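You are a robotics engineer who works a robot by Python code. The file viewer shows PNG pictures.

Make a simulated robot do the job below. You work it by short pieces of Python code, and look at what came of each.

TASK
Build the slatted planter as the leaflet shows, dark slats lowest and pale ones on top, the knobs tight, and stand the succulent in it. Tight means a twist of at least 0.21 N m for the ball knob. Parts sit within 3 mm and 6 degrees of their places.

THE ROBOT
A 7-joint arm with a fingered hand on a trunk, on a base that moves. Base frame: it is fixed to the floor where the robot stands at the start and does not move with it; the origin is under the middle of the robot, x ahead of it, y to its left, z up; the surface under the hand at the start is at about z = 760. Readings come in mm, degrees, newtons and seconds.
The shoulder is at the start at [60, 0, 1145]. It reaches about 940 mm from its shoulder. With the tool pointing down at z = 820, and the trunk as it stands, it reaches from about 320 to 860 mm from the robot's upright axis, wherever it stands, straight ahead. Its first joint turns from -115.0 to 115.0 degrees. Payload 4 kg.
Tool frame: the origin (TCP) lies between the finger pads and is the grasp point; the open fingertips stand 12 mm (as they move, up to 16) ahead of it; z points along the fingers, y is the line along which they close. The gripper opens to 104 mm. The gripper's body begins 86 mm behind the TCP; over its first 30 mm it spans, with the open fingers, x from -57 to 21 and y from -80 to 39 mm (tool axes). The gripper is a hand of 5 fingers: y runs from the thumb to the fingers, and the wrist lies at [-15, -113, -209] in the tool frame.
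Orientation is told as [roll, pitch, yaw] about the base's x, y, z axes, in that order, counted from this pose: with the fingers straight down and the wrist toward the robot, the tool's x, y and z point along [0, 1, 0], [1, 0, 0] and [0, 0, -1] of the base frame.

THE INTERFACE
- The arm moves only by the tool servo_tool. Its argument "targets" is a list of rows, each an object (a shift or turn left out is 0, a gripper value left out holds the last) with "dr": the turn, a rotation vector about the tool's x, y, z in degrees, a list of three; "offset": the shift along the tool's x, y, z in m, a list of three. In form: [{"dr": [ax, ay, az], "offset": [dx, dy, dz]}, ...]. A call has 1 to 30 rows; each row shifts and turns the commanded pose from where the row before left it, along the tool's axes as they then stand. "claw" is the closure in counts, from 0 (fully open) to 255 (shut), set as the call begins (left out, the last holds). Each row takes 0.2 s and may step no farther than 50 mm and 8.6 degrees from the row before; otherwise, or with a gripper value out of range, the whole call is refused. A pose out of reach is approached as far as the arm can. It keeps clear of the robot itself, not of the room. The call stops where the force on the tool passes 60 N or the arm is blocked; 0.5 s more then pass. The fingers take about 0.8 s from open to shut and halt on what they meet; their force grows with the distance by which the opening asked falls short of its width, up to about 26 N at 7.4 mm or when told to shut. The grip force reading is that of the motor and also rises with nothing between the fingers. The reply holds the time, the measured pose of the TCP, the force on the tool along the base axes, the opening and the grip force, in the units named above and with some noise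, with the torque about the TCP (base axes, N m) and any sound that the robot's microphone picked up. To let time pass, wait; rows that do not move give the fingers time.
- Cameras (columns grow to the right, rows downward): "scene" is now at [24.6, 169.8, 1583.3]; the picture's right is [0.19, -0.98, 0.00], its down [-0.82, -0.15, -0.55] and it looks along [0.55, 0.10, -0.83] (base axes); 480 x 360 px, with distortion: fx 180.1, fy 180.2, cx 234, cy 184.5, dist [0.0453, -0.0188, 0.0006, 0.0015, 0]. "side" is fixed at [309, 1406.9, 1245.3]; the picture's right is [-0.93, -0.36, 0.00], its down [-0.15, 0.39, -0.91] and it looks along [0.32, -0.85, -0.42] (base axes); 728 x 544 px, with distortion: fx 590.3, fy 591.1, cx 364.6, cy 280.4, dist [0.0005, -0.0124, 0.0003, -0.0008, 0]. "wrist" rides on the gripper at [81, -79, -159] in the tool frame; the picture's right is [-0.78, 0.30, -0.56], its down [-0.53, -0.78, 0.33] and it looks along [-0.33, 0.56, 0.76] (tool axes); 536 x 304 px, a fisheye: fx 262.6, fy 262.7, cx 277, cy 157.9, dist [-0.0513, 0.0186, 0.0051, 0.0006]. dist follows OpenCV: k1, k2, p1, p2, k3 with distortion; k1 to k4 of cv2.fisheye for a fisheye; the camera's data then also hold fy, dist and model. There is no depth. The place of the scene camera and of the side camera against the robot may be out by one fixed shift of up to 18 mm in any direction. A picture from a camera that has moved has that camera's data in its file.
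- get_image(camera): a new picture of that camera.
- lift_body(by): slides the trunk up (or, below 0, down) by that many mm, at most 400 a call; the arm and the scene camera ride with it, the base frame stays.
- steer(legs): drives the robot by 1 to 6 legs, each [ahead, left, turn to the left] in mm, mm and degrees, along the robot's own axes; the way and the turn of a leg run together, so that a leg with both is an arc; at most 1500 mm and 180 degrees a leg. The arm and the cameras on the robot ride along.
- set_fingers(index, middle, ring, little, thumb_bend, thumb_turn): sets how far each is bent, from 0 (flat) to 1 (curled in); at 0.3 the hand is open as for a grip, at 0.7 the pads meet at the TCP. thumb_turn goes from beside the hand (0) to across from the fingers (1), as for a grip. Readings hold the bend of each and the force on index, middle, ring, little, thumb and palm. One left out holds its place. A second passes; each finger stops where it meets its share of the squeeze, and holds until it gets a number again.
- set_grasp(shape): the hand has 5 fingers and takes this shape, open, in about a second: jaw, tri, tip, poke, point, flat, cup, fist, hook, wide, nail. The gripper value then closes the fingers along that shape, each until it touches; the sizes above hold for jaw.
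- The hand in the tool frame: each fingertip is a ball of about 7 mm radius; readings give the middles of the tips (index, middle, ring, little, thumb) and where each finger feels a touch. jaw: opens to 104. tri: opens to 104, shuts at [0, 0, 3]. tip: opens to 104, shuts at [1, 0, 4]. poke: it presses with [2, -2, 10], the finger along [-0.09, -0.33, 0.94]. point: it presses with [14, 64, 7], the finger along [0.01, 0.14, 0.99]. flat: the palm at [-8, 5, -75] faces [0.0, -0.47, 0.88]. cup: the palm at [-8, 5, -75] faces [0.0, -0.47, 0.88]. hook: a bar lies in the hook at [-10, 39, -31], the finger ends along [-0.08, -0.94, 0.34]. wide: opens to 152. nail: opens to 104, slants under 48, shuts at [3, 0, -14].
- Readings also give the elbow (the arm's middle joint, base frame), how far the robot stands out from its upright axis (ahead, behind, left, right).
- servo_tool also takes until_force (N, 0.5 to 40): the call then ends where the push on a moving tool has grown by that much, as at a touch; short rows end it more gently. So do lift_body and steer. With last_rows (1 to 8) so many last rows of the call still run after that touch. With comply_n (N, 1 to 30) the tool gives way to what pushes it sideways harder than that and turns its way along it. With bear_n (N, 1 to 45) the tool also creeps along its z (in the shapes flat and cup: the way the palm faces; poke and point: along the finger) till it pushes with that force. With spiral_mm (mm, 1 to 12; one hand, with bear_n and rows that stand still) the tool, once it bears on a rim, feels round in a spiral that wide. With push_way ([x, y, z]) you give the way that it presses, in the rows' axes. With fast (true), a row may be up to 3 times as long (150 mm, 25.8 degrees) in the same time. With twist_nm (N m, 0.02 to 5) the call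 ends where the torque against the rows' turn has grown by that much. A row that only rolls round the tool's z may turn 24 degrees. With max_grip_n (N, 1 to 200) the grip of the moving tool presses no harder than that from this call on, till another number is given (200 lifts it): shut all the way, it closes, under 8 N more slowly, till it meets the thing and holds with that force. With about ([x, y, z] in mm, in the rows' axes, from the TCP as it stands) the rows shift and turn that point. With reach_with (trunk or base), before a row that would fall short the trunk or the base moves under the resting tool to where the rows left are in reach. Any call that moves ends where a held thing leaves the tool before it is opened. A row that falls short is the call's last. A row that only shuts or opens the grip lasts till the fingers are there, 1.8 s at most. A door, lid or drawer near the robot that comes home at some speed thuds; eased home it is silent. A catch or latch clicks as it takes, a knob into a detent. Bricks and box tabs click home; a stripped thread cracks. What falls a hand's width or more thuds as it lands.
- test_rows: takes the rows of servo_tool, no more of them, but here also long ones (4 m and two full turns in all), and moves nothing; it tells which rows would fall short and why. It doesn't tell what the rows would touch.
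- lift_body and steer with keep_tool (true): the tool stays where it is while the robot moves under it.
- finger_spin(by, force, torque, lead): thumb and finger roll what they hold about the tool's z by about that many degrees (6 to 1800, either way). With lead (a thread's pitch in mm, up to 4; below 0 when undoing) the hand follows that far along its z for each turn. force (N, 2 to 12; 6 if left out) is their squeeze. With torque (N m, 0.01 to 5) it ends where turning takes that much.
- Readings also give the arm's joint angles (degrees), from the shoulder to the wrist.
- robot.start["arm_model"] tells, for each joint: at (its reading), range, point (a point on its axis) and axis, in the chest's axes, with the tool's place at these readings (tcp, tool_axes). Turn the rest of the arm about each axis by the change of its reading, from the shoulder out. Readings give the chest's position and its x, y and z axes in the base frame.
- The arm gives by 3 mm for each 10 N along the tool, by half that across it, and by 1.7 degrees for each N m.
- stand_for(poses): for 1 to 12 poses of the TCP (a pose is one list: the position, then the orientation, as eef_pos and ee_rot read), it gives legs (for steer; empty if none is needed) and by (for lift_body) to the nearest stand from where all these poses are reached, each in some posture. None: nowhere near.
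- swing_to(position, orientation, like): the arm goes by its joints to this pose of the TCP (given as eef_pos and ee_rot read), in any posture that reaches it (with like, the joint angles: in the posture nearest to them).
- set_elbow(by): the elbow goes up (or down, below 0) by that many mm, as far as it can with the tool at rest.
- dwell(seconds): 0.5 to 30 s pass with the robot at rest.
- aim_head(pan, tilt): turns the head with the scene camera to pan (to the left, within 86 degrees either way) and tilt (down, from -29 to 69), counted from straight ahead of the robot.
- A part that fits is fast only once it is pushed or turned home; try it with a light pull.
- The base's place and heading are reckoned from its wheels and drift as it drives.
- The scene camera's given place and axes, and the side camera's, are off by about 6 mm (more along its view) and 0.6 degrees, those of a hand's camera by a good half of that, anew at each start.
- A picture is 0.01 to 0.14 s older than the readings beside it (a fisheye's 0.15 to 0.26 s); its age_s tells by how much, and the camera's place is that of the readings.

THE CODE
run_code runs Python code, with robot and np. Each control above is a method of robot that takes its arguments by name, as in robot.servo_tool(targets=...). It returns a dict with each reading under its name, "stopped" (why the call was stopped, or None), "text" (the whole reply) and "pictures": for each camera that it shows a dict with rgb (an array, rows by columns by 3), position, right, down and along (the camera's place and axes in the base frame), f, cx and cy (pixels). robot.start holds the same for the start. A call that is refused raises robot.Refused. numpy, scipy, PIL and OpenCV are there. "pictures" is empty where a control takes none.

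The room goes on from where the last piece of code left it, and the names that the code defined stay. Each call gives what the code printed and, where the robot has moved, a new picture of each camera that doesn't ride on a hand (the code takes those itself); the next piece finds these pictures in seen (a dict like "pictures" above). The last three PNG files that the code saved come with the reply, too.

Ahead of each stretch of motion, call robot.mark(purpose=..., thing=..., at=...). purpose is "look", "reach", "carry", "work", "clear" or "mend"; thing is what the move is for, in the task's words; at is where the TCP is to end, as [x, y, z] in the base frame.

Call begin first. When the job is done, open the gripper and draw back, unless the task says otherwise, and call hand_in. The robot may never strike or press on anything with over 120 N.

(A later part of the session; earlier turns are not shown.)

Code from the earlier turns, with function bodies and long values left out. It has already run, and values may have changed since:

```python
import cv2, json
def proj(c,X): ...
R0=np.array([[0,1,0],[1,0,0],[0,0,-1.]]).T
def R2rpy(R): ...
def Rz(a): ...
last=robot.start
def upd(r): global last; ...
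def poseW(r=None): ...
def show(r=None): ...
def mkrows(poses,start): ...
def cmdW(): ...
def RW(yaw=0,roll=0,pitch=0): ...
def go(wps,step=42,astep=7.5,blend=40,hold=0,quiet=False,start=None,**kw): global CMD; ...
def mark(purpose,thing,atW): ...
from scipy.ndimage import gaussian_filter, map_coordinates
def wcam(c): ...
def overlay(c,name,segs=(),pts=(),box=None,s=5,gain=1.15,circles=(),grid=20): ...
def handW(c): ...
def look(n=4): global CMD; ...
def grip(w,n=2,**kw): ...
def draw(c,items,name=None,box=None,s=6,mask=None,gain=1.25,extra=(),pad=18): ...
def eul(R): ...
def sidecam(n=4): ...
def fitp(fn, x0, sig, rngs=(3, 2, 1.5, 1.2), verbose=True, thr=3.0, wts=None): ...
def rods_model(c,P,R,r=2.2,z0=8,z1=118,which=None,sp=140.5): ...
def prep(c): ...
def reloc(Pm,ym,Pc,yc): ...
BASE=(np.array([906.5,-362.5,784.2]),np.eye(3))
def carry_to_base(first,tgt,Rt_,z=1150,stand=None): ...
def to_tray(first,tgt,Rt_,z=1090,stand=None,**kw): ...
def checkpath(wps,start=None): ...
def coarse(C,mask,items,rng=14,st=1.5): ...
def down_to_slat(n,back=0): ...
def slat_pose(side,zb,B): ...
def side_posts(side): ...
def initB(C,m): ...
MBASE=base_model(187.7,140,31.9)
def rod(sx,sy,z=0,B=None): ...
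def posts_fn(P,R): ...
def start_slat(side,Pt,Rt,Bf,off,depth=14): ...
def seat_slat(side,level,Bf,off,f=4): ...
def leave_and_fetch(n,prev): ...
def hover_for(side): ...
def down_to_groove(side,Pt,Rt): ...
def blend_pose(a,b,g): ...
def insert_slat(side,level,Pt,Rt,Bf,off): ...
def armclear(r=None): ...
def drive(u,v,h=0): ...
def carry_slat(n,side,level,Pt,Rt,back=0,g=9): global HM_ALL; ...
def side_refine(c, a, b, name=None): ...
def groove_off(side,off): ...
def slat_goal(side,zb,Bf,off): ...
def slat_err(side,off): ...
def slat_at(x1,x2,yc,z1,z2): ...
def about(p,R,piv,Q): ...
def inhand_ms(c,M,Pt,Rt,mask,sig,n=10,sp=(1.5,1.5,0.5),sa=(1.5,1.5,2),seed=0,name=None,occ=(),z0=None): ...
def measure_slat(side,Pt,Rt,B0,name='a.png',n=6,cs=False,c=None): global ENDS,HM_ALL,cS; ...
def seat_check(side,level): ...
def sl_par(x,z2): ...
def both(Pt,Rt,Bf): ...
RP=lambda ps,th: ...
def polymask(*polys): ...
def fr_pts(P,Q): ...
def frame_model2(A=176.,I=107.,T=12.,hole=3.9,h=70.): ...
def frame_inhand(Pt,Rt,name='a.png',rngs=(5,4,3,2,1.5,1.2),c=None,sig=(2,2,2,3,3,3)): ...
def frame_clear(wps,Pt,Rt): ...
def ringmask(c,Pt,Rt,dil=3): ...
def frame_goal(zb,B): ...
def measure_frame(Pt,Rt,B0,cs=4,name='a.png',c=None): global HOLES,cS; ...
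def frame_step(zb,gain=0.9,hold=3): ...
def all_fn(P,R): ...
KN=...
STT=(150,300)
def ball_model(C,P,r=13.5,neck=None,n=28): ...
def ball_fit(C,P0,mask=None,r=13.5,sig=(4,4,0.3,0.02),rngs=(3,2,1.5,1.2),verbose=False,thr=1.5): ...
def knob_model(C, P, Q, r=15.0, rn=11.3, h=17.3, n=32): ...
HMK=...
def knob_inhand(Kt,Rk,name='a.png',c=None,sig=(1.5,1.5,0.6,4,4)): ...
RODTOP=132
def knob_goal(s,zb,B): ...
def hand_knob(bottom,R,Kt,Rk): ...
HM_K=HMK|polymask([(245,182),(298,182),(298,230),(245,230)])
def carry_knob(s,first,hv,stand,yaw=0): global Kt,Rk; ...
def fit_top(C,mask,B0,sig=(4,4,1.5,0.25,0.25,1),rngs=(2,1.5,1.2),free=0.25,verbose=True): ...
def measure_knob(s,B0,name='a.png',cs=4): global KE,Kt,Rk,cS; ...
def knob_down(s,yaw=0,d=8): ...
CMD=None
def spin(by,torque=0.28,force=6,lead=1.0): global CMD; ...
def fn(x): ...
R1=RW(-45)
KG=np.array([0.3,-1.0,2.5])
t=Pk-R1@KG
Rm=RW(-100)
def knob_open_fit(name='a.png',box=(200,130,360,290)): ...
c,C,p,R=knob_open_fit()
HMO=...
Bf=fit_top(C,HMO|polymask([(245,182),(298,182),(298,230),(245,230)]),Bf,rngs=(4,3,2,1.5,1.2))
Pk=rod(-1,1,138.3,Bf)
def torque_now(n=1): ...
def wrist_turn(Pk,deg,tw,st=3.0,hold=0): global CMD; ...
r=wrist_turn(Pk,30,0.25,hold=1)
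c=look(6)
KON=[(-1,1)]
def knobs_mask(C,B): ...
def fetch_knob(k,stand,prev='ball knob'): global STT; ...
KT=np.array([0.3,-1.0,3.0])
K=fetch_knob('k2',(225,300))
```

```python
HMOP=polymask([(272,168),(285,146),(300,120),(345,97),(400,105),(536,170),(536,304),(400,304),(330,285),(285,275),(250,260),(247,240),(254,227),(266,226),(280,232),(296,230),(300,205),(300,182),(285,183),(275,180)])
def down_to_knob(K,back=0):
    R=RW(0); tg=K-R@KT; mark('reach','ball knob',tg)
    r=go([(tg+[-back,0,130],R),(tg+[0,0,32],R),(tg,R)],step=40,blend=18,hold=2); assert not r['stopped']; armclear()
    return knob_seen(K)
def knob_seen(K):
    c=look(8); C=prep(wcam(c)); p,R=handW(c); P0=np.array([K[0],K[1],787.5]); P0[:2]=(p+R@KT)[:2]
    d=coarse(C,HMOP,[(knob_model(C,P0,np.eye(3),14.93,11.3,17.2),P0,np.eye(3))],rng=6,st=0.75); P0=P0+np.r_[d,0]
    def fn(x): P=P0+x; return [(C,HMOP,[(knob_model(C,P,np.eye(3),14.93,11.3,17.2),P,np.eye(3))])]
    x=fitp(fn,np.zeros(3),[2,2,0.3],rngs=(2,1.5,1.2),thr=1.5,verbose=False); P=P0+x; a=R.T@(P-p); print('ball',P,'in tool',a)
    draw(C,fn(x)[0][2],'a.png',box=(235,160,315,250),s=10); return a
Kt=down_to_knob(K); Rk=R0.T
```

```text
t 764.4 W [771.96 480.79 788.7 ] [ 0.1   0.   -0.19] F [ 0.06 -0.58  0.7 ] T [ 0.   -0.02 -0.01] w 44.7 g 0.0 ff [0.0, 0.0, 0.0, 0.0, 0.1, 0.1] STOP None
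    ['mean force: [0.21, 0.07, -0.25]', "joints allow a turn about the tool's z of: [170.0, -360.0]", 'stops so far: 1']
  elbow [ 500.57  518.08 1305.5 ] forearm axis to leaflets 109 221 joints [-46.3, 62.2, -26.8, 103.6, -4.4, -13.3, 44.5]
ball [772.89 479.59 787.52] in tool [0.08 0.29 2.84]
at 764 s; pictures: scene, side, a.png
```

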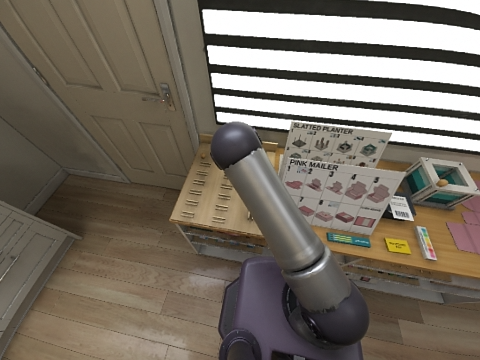

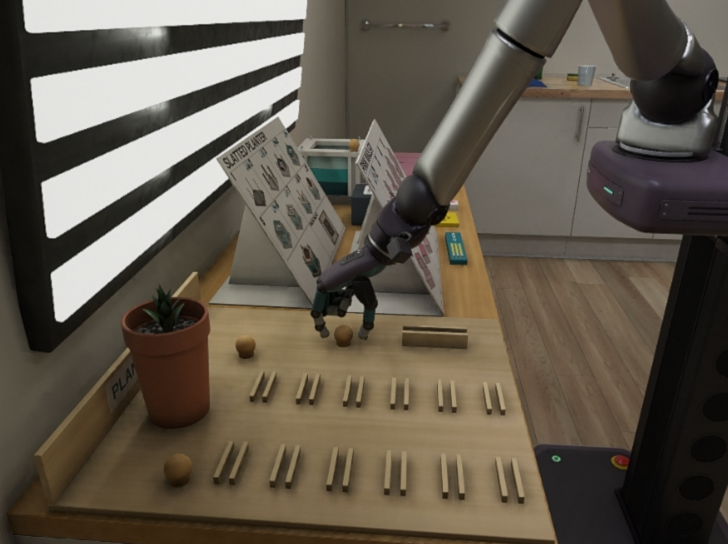

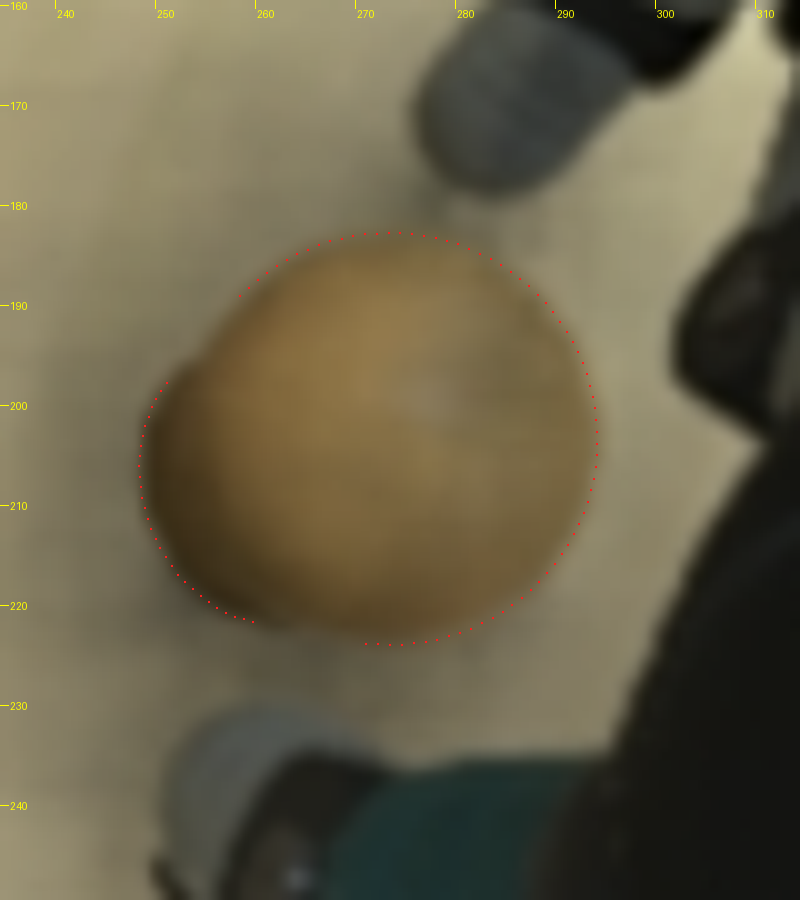

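```python
def carry_knob(s,first,hv,stand,yaw=0):
    global Kt,Rk
    r=grip(None,2,max_grip_n=9); assert 20<r['width']<30
    Kt,Rk,c=knob_inhand(Kt*[1,0,1]+[0,-1.2,0],Rk,None); assert abs(Kt[0])<3
    mark('carry','ball knob',hand_knob(knob_goal(s,RODTOP-6,BASE),RW(yaw),Kt,Rk))
    r=carry_to_base(first,hv,RW(yaw),z=1085,stand=stand); assert not r['stopped']; armclear()
    Kt,Rk,c=knob_inhand(Kt,Rk,None)
    C=prep(wcam(c)); d=coarse(C,HM_K,[(MBASE,*BASE)]+all_fn(*BASE),rng=18); print('coarse',d); B0=(BASE[0]+np.r_[d,0],BASE[1])
    Bf=fit_top(C,HM_K|knobs_mask(C,B0),B0,sig=(6,6,1.5,0.05,0.05,1),rngs=(3,2,1.5,1.2))
    draw(C,[(MBASE,*Bf)]+all_fn(*Bf),'c.png',mask=HM_K,pad=20)
    reloc(Bf[0],eul(Bf[1])[2],BASE[0],0)
def measure_knob(s,B0,name='a.png',cs=4):
    global Kt,Rk,KE,cS
    c=cS=look(10); C=prep(wcam(c)); p,R=handW(c); mk=HM_K|knobs_mask(C,B0)
    Kt,Rk,_=knob_inhand(Kt,Rk,None,c=c,sig=(1.5,1.5,0.25,3,3))
    d=coarse(C,mk,[(MBASE,*B0)]+all_fn(*B0),rng=cs,st=1)
    Bf=fit_top(C,mk,(B0[0]+np.r_[d,0],Rz(eul(B0[1])[2])))
    bot=p+R@(Kt+Rk@[0,0,-17.2]); KE=Bf[1].T@(bot-rod(s[0],s[1],RODTOP,Bf)); ax=Bf[1].T@R@Rk@[0,0,1]
    print('knob bottom vs rod tip',KE,'axis tilt deg',np.degrees(ax[:2]),'base',Bf[0],eul(Bf[1]))
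    P,Q=p+R@Kt,R@Rk
    if name: draw(C,[(knob_model(C,P,Q,14.93,11.3,17.2),P,Q),(MBASE,*Bf),(rods_model(C,*Bf,2.6,z0=121,z1=RODTOP,sp=140),*Bf)]+all_fn(*Bf),name,mask=HMK,box=(120,90,370,304),s=5)
    return Bf
s=(-1,-1); p,R=cmdW()
carry_knob(s,[(p+[0,0,40],R),(p+[0,0,215],R),([800,400,1090],RW(0))],[850,-410],(215,-200))
Bf=knob_down(s)
```

```text
t 766.4 W [771.91 480.92 789.  ] [ 0.1   0.   -0.19] F [-0.23  0.22  1.3 ] T [0.04 0.02 0.04] w 22.8 g 8.7 ff [7.7, 0.0, 0.0, 0.0, 7.9, 0.0] STOP None
    ['mean force: [0.01, 0.0, 0.22]', 'touch: [[0.4, 12.3, 3.7], -, -, -, [2.3, -16.7, 3.1]]', "joints allow a turn about the tool's z of: [170.0, -360.0]", 'stops so far: 1']
ball in tool [-0.49 -1.8   2.92] axis [-0.    0.02  1.  ] bottom [-0.5  -1.5  20.11]
t 770.9 W [ 862.05   89.09 1086.3 ] [-0.2  -0.3  -0.19] F [ 0.59 -0.38 -0.4 ] T [ 0.01  0.02 -0.01] w 22.8 g 9.1 ff [7.4, 0.0, 0.1, 0.0, 7.5, 0.0] STOP None
    ['touch: [[0.6, 11.9, 4.4], -, -, -, [1.1, -17.0, 3.2]]', "joints allow a turn about the tool's z of: [140.0, -90.0]", 'stops so far: 1']
leg [ -14.9 -495.6   -0.3] rob [ 213.83 -200.9     0.51]
t 773.7 W [ 853.54 -403.97 1085.1 ] [-0.1  -0.2   0.11] F [ 0.42 -0.52  0.  ] T [ 0.01 -0.02  0.01] w 22.7 g 8.5 ff [7.8, 0.0, 0.0, 0.0, 7.8, 0.0] STOP None
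    ['touch: [[0.3, 11.8, 3.9], -, -, -, [1.1, -16.3, 2.9]]', 'stops so far: 1']
  elbow [ 444.99 -295.12 1434.9 ] forearm axis to leaflets 446 454 joints [30.2, 33.0, 6.4, 81.1, 21.3, 33.5, -40.1]
ball in tool [-0.59 -1.43  2.88] axis [-0.01 -0.    1.  ] bottom [-0.8  -1.46 20.07]
coarse [6. 6.]
  top fit [-0.25  0.56  0.81  0.01 -0.06  0.51  0.13 -0.15 -0.14]
  reloc shift [-5.75 -6.56] turn -0.51 rob [ 209.45 -201.09    0.  ]
t 776.1 W [ 836.57 -432.34  943.9 ] [-0.2  0.   0. ] F [-0.08 -0.4  -0.7 ] T [ 0.01  0.03 -0.01] w 22.7 g 9.3 ff [7.7, 0.1, 0.1, 0.0, 7.7, 0.0] STOP None
    ['mean force: [0.21, -0.24, -0.73]', 'touch: [[-0.4, 11.9, 3.7], -, -, -, [0.6, -16.2, 3.3]]', "joints allow a turn about the tool's z of: [160.0, -100.0]", 'stops so far: 1']
ball in tool [-0.59 -1.71  2.91] axis [-0.02  0.02  1.  ] bottom [-0.95 -1.34 20.1 ]
  top fit [ 0.6  -0.26 -1.17 -0.01 -0.14 -0.09  0.04  0.02 -0.2 ]
knob bottom vs rod tip [ 0.17 -1.51  7.76] axis tilt deg [-1.14  1.23] base [ 907.1  -361.76  783.03] [-0.01 -0.14 -0.09]
at 776 s; pictures: scene, side, c.png, a.png
```

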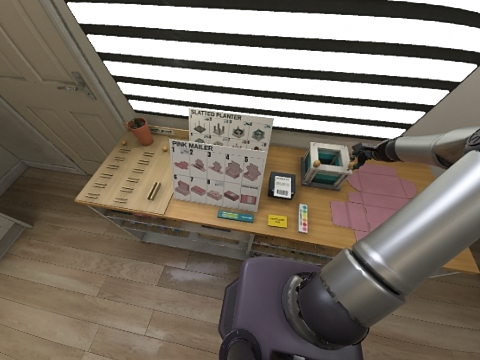

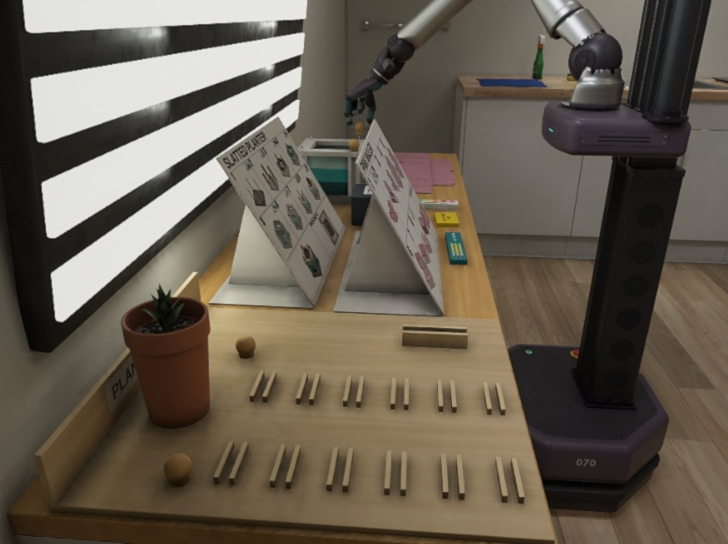

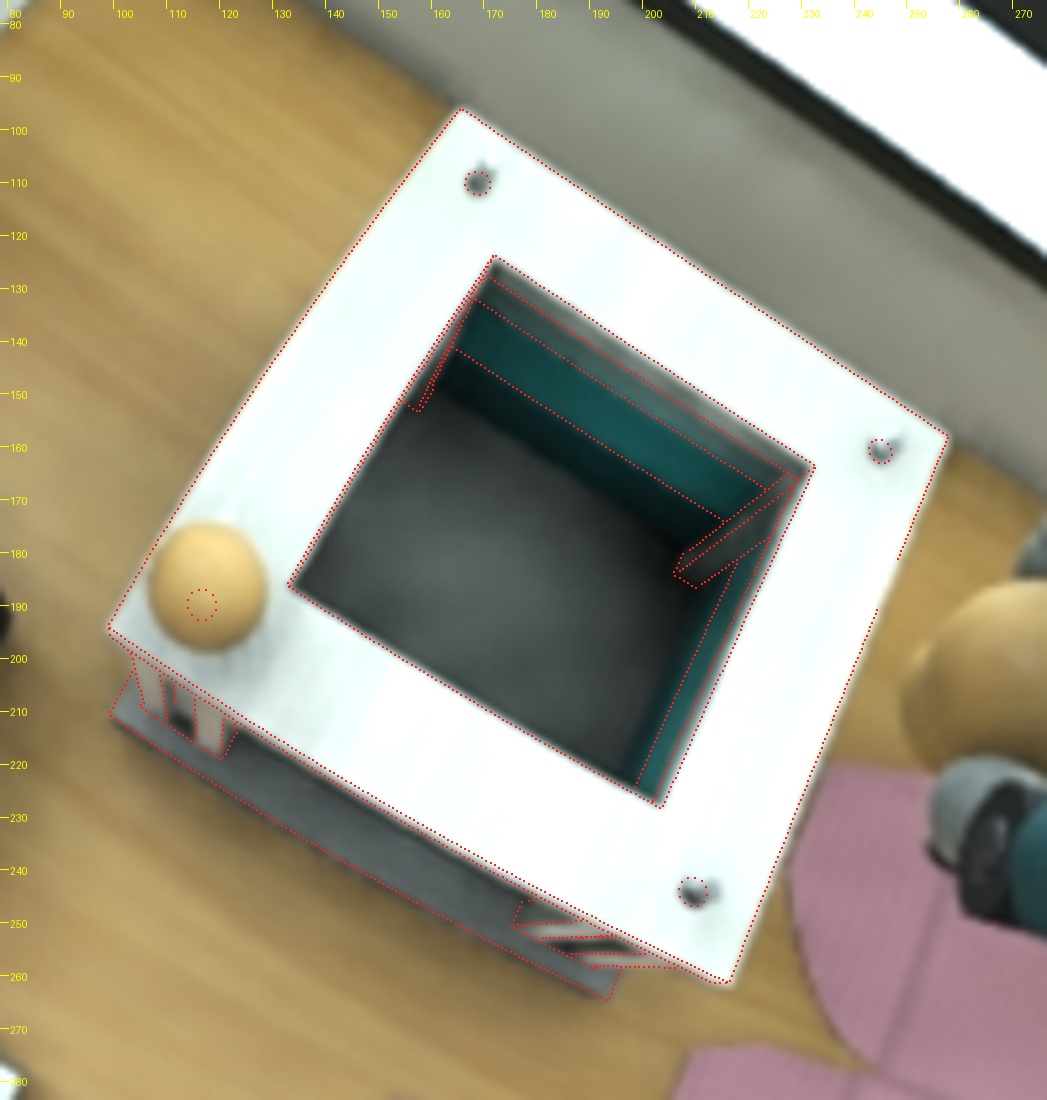

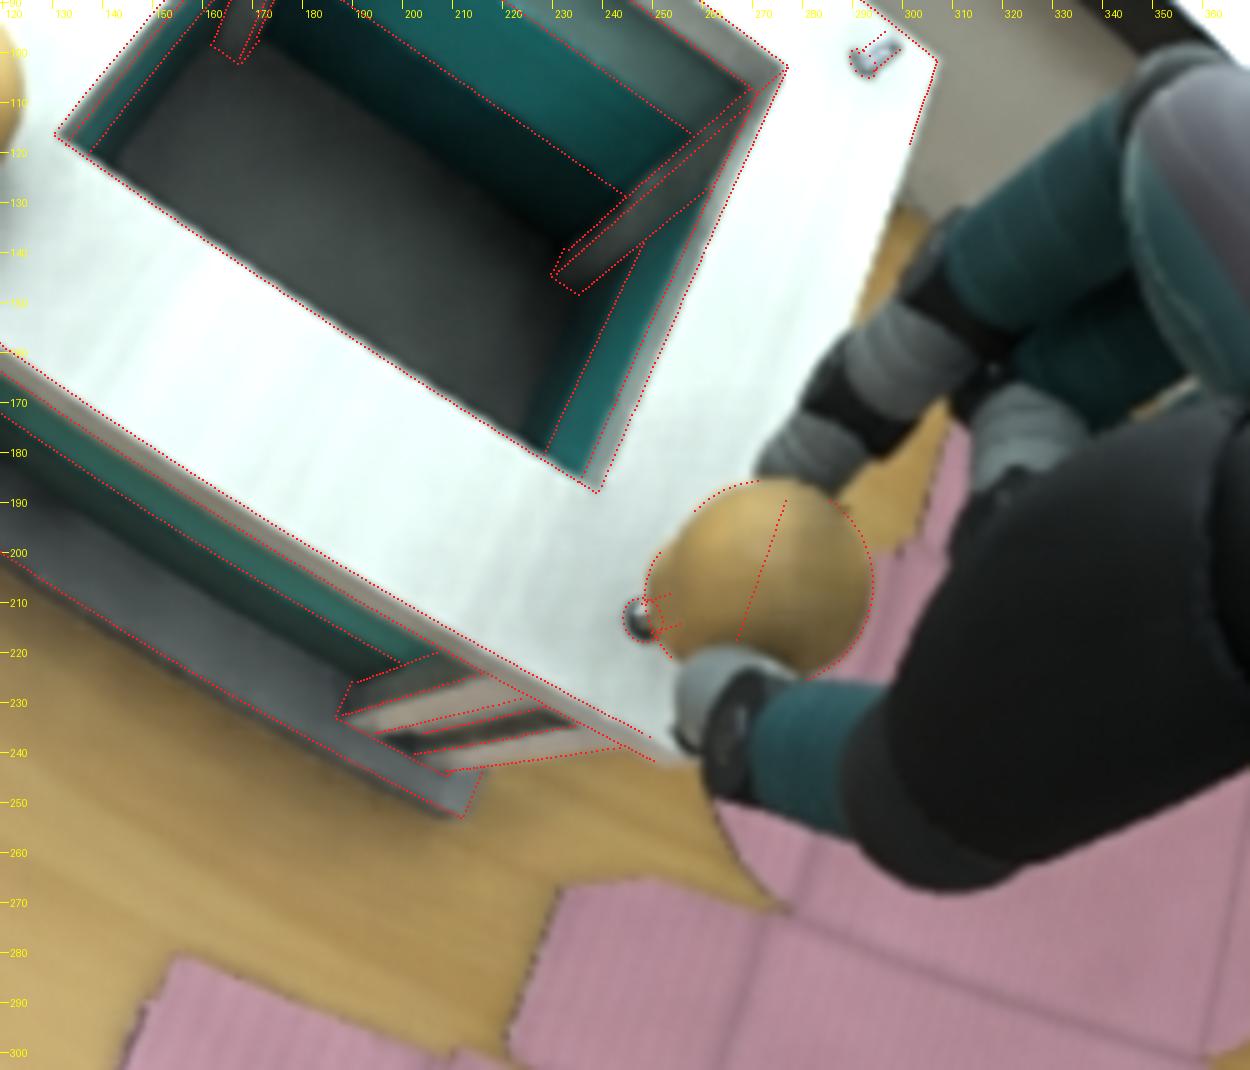

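```python
def knob_on(s,Bf,g=0.8):
    p,R=cmdW(); d=np.array([-KE[0]*g,-KE[1]*g,0]); dz=KE[2]
    r=go([(p+d+[0,0,-(dz-3)],R),(p+d+[0,0,-dz-10],R)],step=1.8,blend=0.1,until_force=2.0,hold=2)
    return measure_knob(s,Bf,cs=2)
Bf=knob_on(s,Bf)
```

```text
t 778.8 W [ 837.34 -430.71  929.2 ] [-0.3  0.   0. ] F [ 0.69 -0.88  0.5 ] T [ 0.01  0.   -0.03] w 21.3 g 8.8 ff [8.1, 0.1, 0.0, 0.0, 7.3, 0.0] STOP stopped in row 11: the force on the tool changed by as much as was asked; the commanded pose now lies on the row's line, as far along as the tool got
    ['touch: [[-0.5, 12.4, 4.5], -, -, -, [0.5, -15.3, 4.1]]', "joints allow a turn about the tool's z of: [160.0, -110.0]", 'stops so far: 1', "stopped in row 11: the force on the tool changed by as much as was asked; the commanded pose now lies on the row's line, as far along as the tool got"]
ball in tool [-0.74 -1.31  2.94] axis [-0.07  0.05  1.  ] bottom [-1.97 -0.42 20.07]
  top fit [-0.85  0.26  1.21 -0.11 -0.09  0.14  0.02 -0.04 -0.21]
knob bottom vs rod tip [ 0.94 -1.14 -7.06] axis tilt deg [-2.92  4.13] base [ 906.25 -361.51  784.23] [-0.11 -0.09  0.05]
at 779 s; pictures: scene, side, a.png
```

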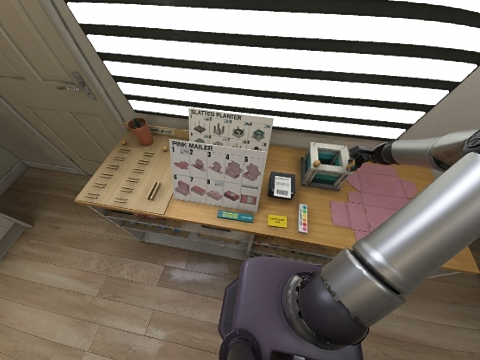

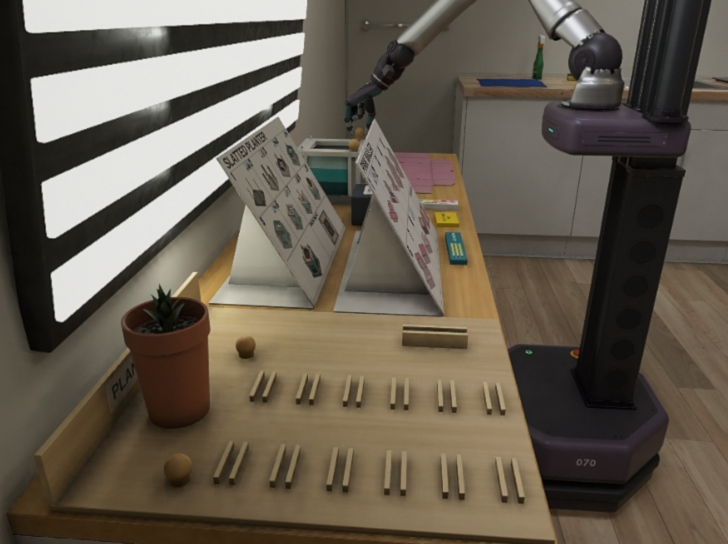

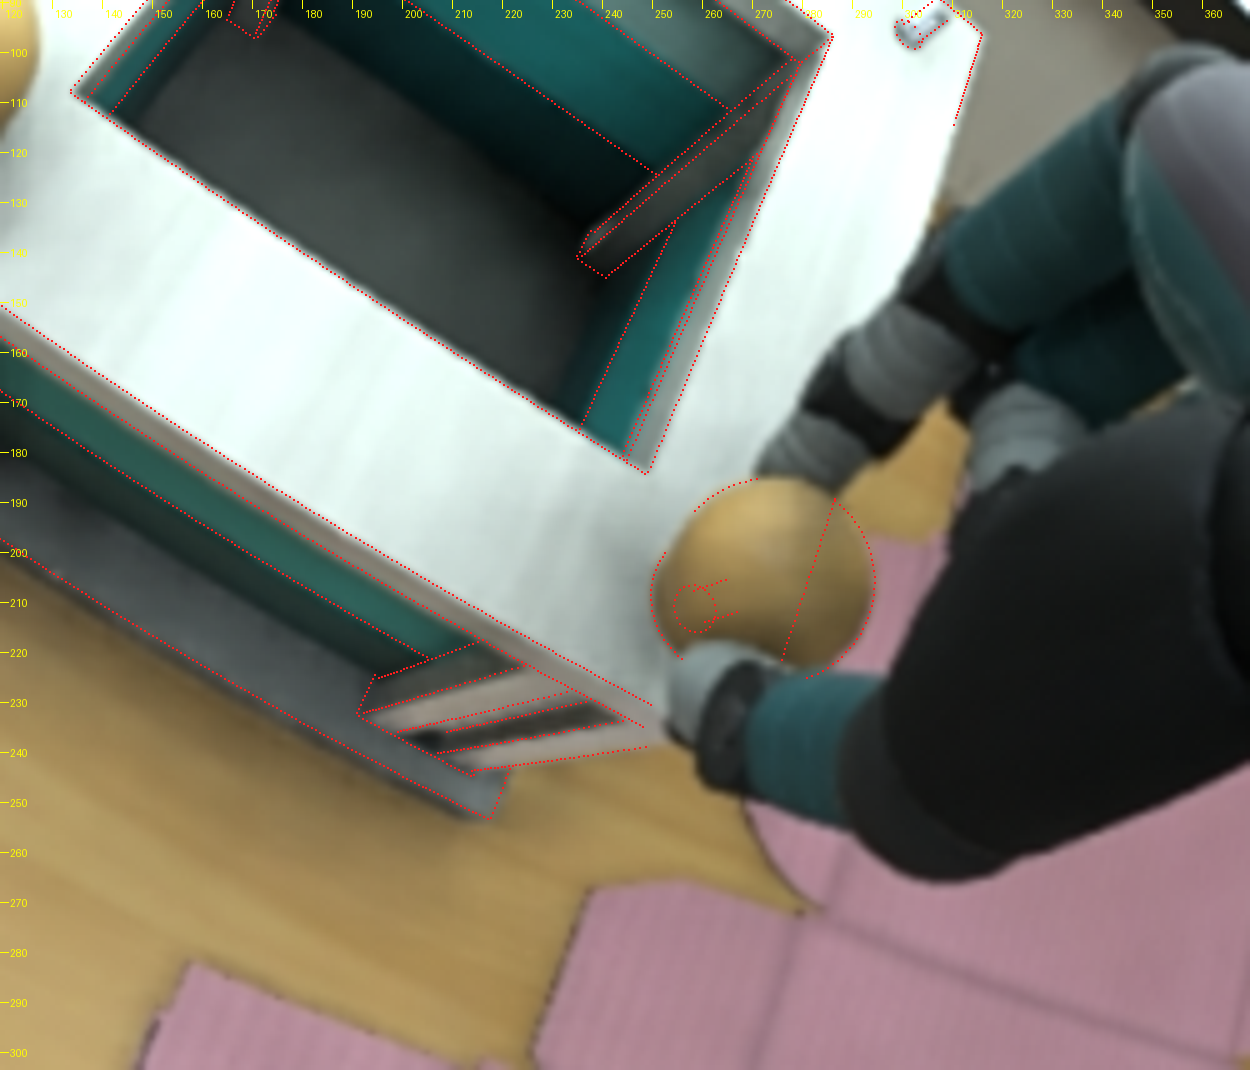

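```python
c=look(10); C=prep(wcam(c)); p,R=handW(c)
P=p+R@Kt; draw(C,[(knob_model(C,P,np.eye(3),14.93,11.3,17.2),P,np.eye(3))],'a.png',mask=HMK,box=(240,175,305,235),s=14)
D=sidecam(10); overlay(D,'b.png',box=(338,115,378,160),s=18)
```

```text
at 779 s; pictures: a.png, b.png
```

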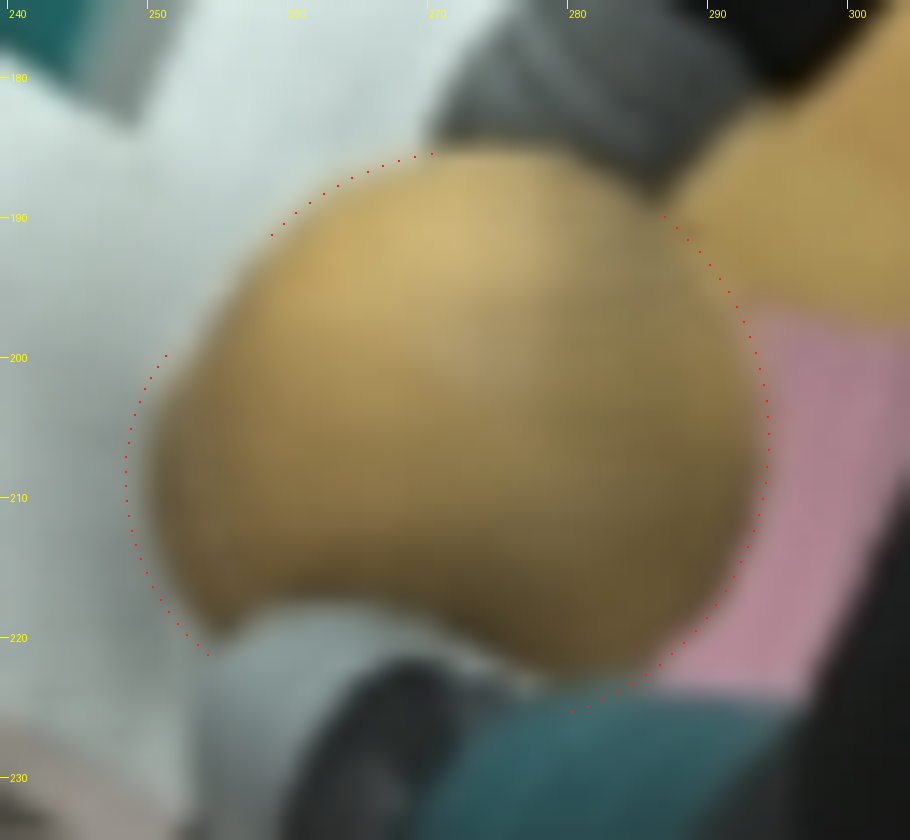

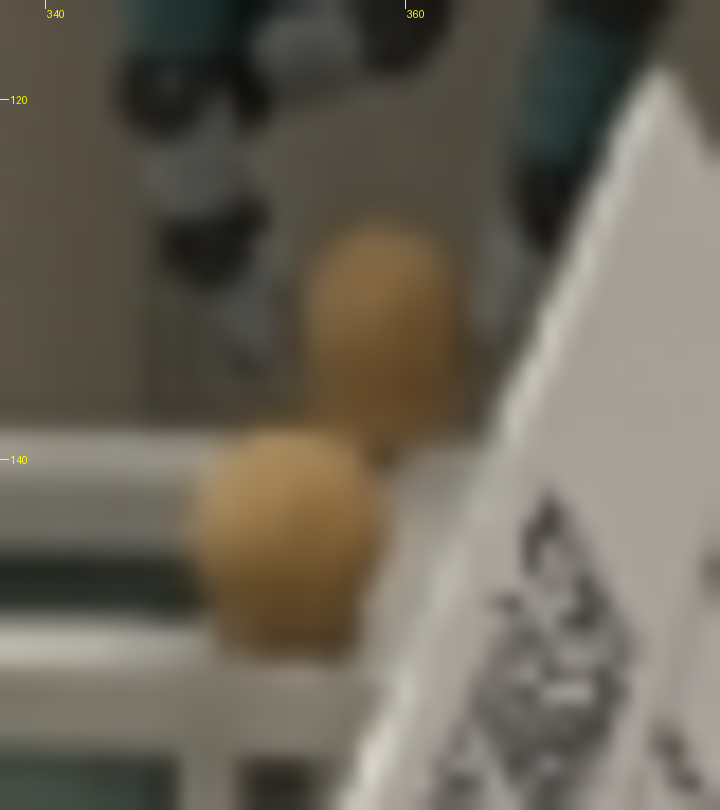

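```python
p,R=cmdW(); mark('work','ball knob',p+[0,0,-4])
r=go([(p+[0.5,-0.9,-0.3],R)],step=1.5,hold=2)
Bf=measure_knob(s,Bf,cs=2,name=None)
C=prep(wcam(cS)); p,R=handW(cS); P=p+R@Kt; draw(C,[(knob_model(C,P,np.eye(3),14.93,11.3,17.2),P,np.eye(3))],'a.png',mask=HMK,box=(240,175,305,235),s=14)
```

```text
t 779.5 W [ 837.43 -430.97  929.2 ] [-0.2  0.   0. ] F [-0.22 -0.01 -0.3 ] T [-0.01  0.02  0.04] w 21.9 g 9.2 ff [7.9, 0.0, 0.0, 0.0, 7.2, 0.0] STOP None
    ['mean force: [0.73, 0.21, 0.39]', 'touch: [[-0.5, 12.0, 4.1], -, -, -, [0.5, -16.5, 4.5]]', "joints allow a turn about the tool's z of: [160.0, -100.0]", 'stops so far: 1']
ball in tool [-0.8  -1.62  2.95] axis [-0.08  0.06  0.99] bottom [-2.16 -0.65 20.07]
  top fit [ 0.14 -0.25 -0.03 -0.13 -0.1  -0.02  0.01 -0.05 -0.24]
knob bottom vs rod tip [ 0.73 -1.48 -7.04] axis tilt deg [-3.21  4.52] base [ 906.38 -361.75  784.2 ] [-0.13 -0.1   0.03]
at 780 s; pictures: scene, side, a.png
```

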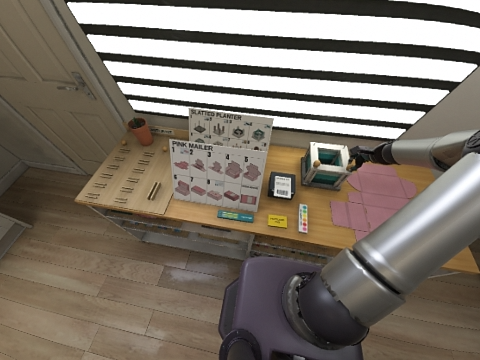

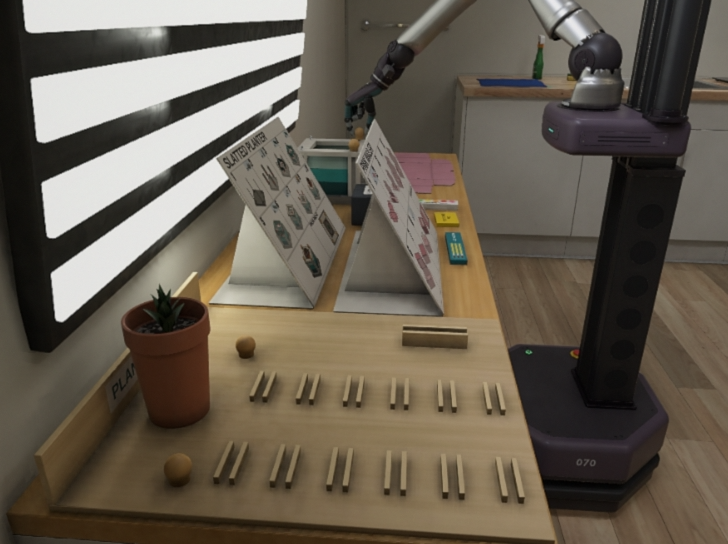

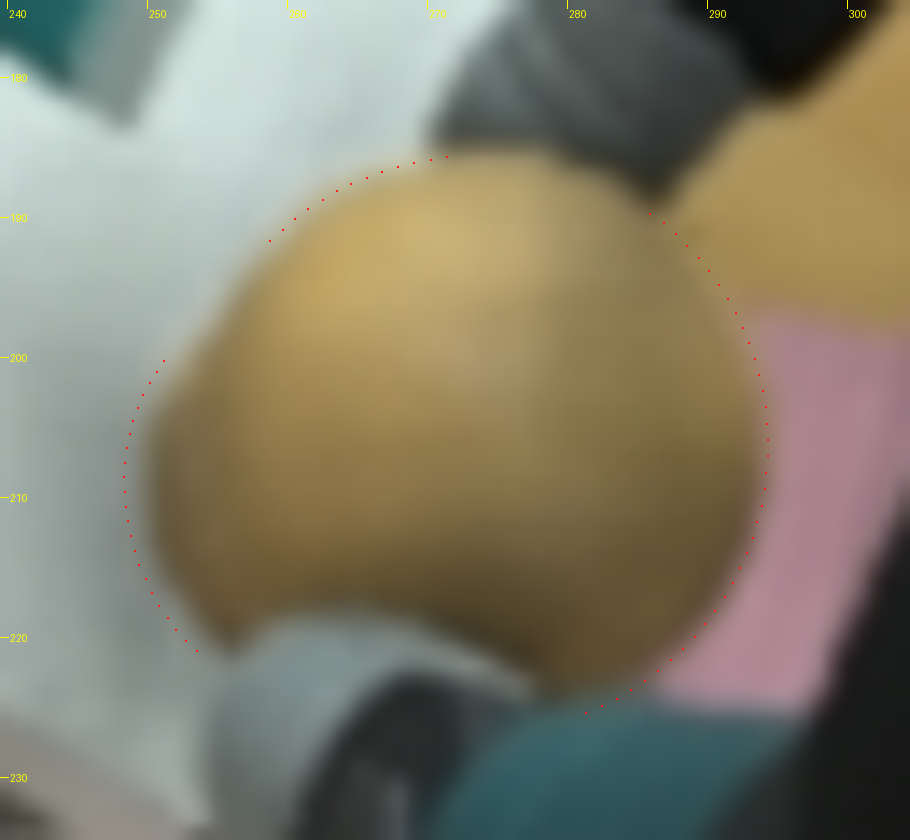

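```python
r=grip(33,2)
Bf=measure_knob(s,Bf,cs=2,name=None)
C=prep(wcam(cS)); p,R=handW(cS); P=p+R@Kt; draw(C,[(knob_model(C,P,np.eye(3),14.93,11.3,17.2),P,np.eye(3))],'a.png',mask=HMK,box=(240,175,305,235),s=14)
```

```text
t 781.2 W [ 836.4  -430.82  929.  ] [-0.2  0.   0. ] F [-0.01  0.45  0.1 ] T [-0.01  0.   -0.02] w 33.2 g 0.0 ff [0.0, 0.0, 0.0, 0.1, 0.1, 0.0] STOP None
    ['mean force: [0.15, 0.17, 0.01]', "joints allow a turn about the tool's z of: [160.0, -100.0]", 'stops so far: 1']
ball in tool [-0.69 -0.9   2.93] axis [-0.03  0.02  1.  ] bottom [-1.19 -0.51 20.12]
  top fit [ 0.44  0.14  0.81  0.02 -0.22  0.08  0.01 -0.03 -0.22]
knob bottom vs rod tip [ 0.82 -1.19 -7.86] axis tilt deg [-1.26  1.72] base [ 907.82 -360.61  785.01] [ 0.02 -0.22  0.11]
at 781 s; pictures: scene, side, a.png
```

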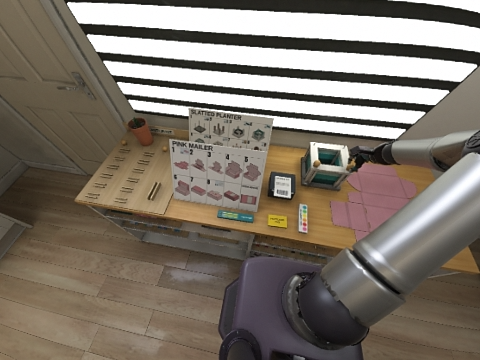

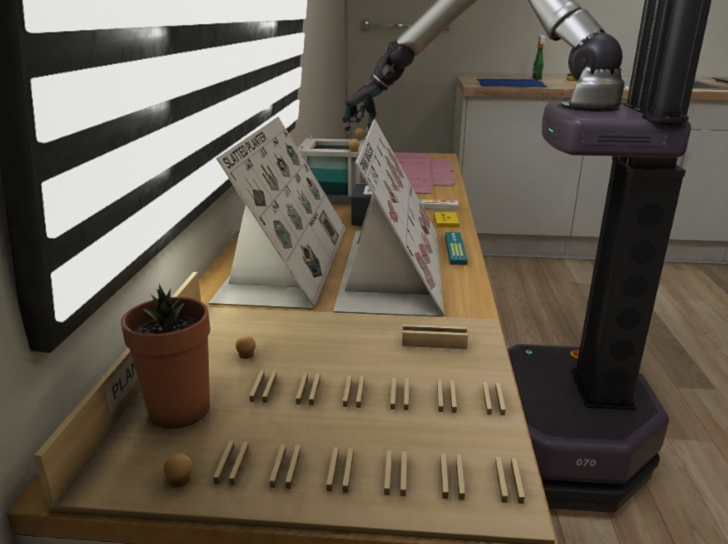

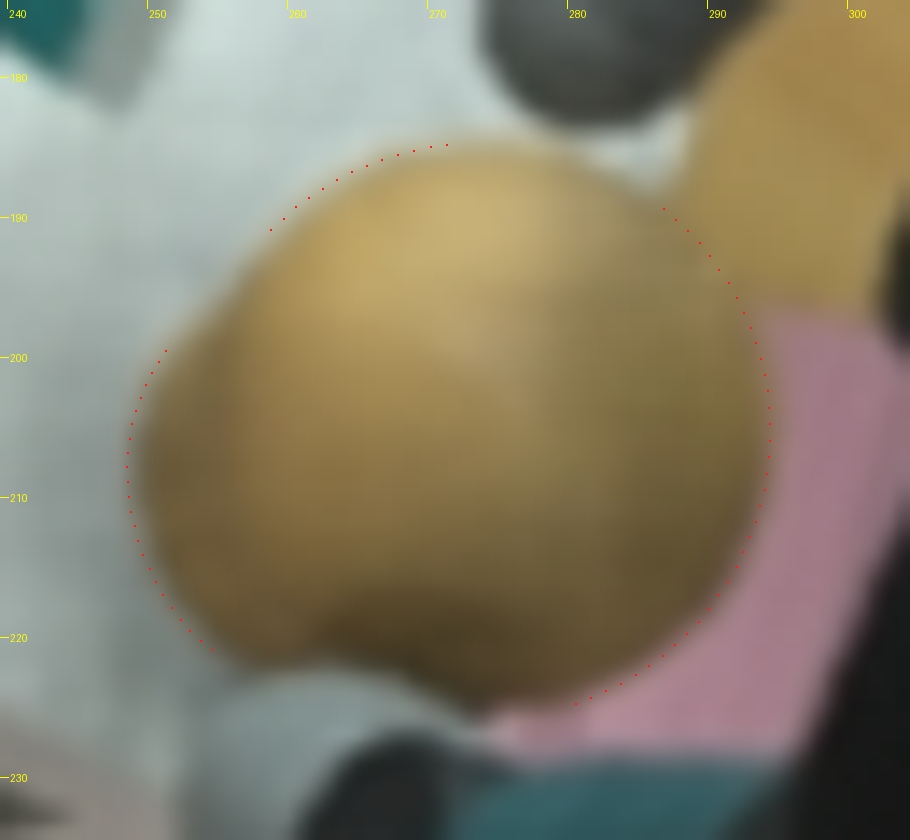

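```python
r=robot.finger_spin(by=1080,force=6,lead=1.15)
print(r['text'][:900])
upd(r); CMD=None
print(poseW())
import inspect
```

```text
time_s: 840.7
eef_pos: [968.3, -45.2, 925.7]
ee_rot: [-0.2, 0.0, 25.1]
wrist_force: [-0.3, 0.5, -0.8]
mean force: [-0.02, 0.27, 0.06]
ft_torque: [0.0, -0.01, 0.02]
width: 28.9
grasp_force: 0.1
shape: tip
bend: [0.59, 0.96, 0.97, 0.98, 0.6, 1.0]
finger forces: [0.1, 0.0, 0.0, 0.0, 0.0, 0.1]
fingertips: [[6.9, 20.6, 3.3], [-8.9, -2.9, -51.1], [-25.1, -7.5, -59.2], [-37.2, -7.7, -65.3], [-6.5, -23.8, 3.2]]
joint angles: [39.5, 49.2, 16.4, 85.7, 24.9, 15.3, -54.7]
elbow: [614.0, -146.2, 1373.7]
trunk travel left (down, up): [-724.0, 266.0]
robot x, y, heading: [300.9, -103.3, 25.1]
stands out: [673.0, 276.0, 276.0, 302.0]
chest position: [304.4, -101.4, 1144.3]
chest axes: [[0.9058, 0.4236, -0.0017], [-0.4236, 0.9058, 0.0004], [0.0017, 0.0004, 1.0]]
head pan, tilt: [10.7, 56.2]
stops so far: 1
fingers rolled: 1081.0
strokes: 29
(array([ 838.44, -431.66,  925.7 ]), array([[-0.,  1.,  0.],
       [ 1.,  0., -0.],
       [-0.,  0., -1.]]))
at 841 s; pictures: scene, side
```

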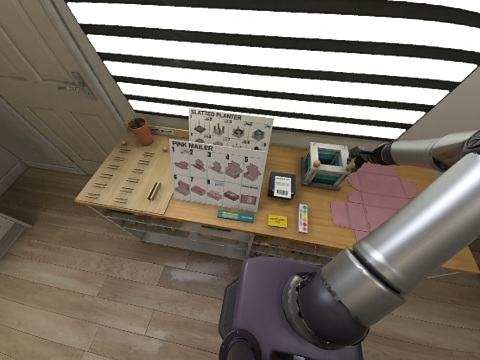

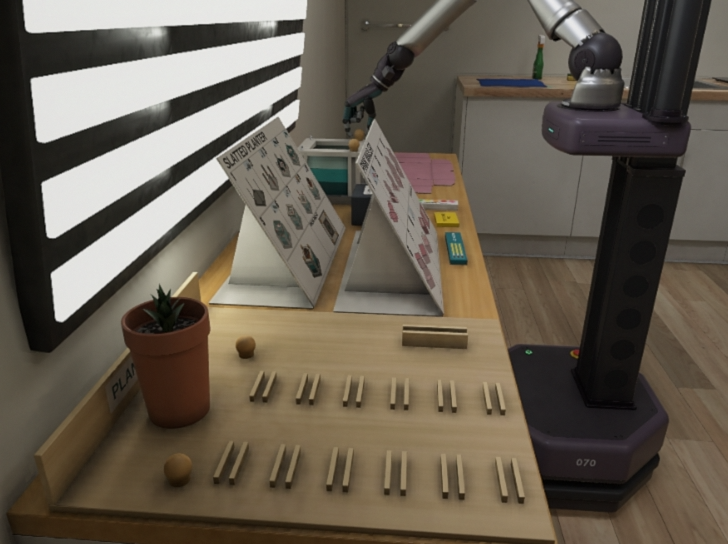

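```python
Bf=measure_knob(s,Bf,cs=2); print(Kt, s)
```

```text
ball in tool [-1.06 -1.55  2.95] axis [-0.02  0.01  1.  ] bottom [-1.43 -1.37 20.14]
  top fit [ 0.03 -0.05 -0.44 -0.18 -0.16 -0.18  0.01 -0.05 -0.28]
knob bottom vs rod tip [  0.47  -0.85 -10.73] axis tilt deg [-0.54  1.23] base [ 906.86 -361.66  784.57] [-0.18 -0.16 -0.06]
[-1.06 -1.55  2.95] (-1, -1)
at 841 s; pictures: a.png
```

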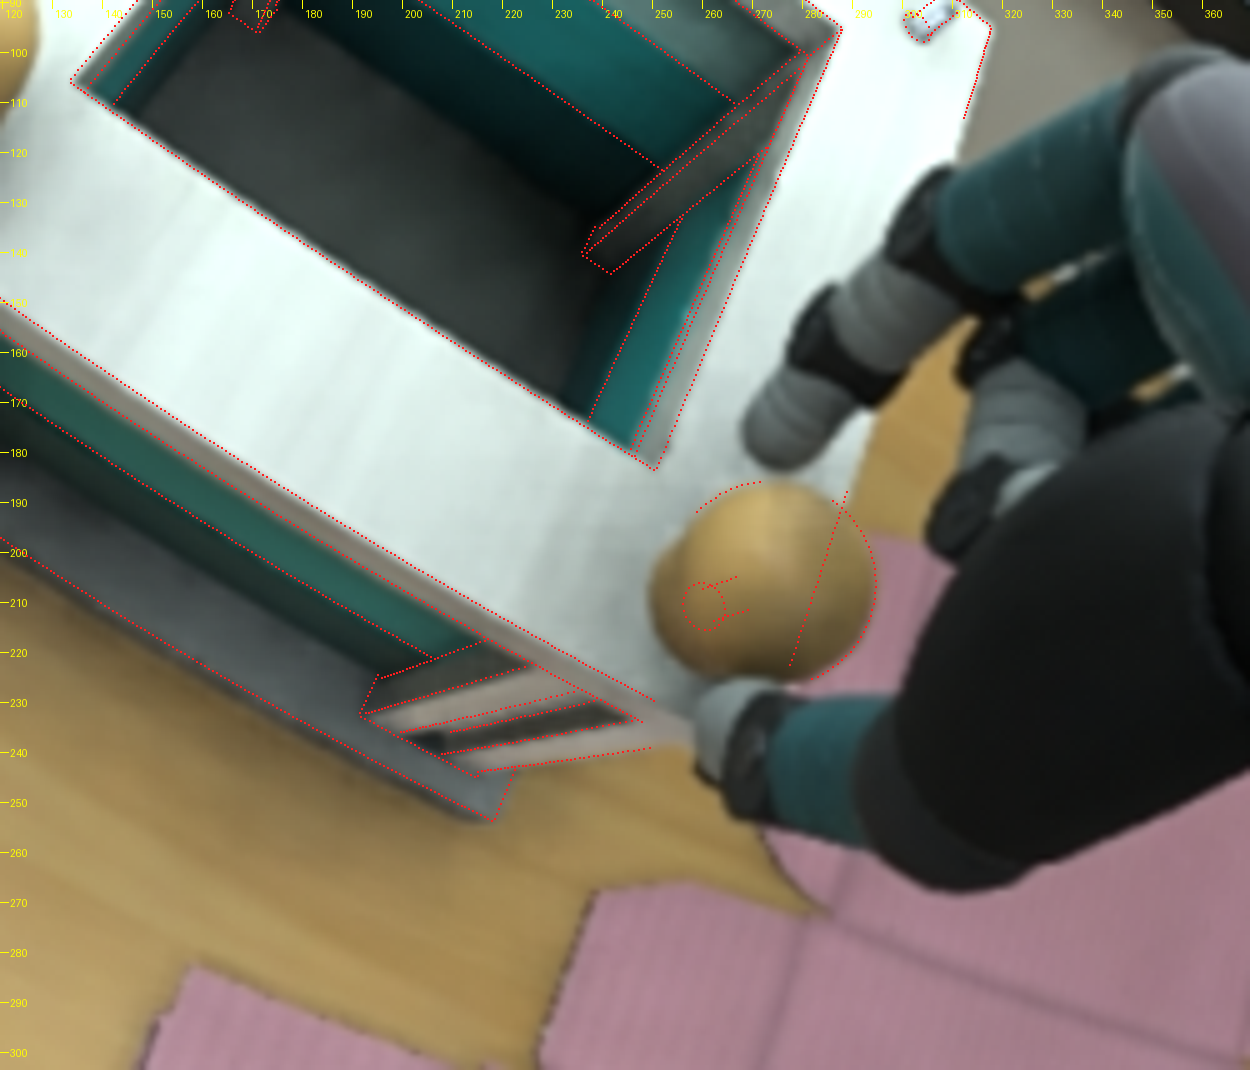

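```python
r=robot.finger_spin(by=400,force=6,lead=1.15)
t=r['text']; print(t[:330]); print(t[t.find('stops so far'):]); print(r['stopped'])
upd(r); CMD=None
print(poseW()[0])
Bf=measure_knob(s,Bf,cs=2)
```

```text
time_s: 871.2
eef_pos: [967.8, -45.2, 924.7]
ee_rot: [-0.2, 0.0, 25.1]
wrist_force: [-0.4, -0.9, 0.3]
mean force: [-1.57, -1.14, 0.4]
ft_torque: [-0.01, 0.01, -0.02]
width: 25.4
grasp_force: 0.0
shape: tip
bend: [0.59, 0.95, 0.97, 0.98, 0.64, 1.0]
finger forces: [0.0, 0.1, 0.1, 0.0, 0.0, 0.1]
fingertips: [[6.9, 20.6, 3.3], [-7.3
stops so far: 1
fingers rolled: 402.0
strokes: 14
None
[ 837.98 -431.45  924.7 ]
ball in tool [-1.4  -0.88  2.94] axis [-0.01  0.01  1.  ] bottom [-1.53 -0.68 20.14]
  top fit [ 0.47 -0.01 -0.27 -0.09 -0.14 -0.02  0.01 -0.11 -0.31]
knob bottom vs rod tip [  0.91  -1.05 -12.12] axis tilt deg [-0.57  0.47] base [ 906.33 -362.67  784.29] [-0.09 -0.14 -0.08]
at 871 s; pictures: scene, side, a.png
```

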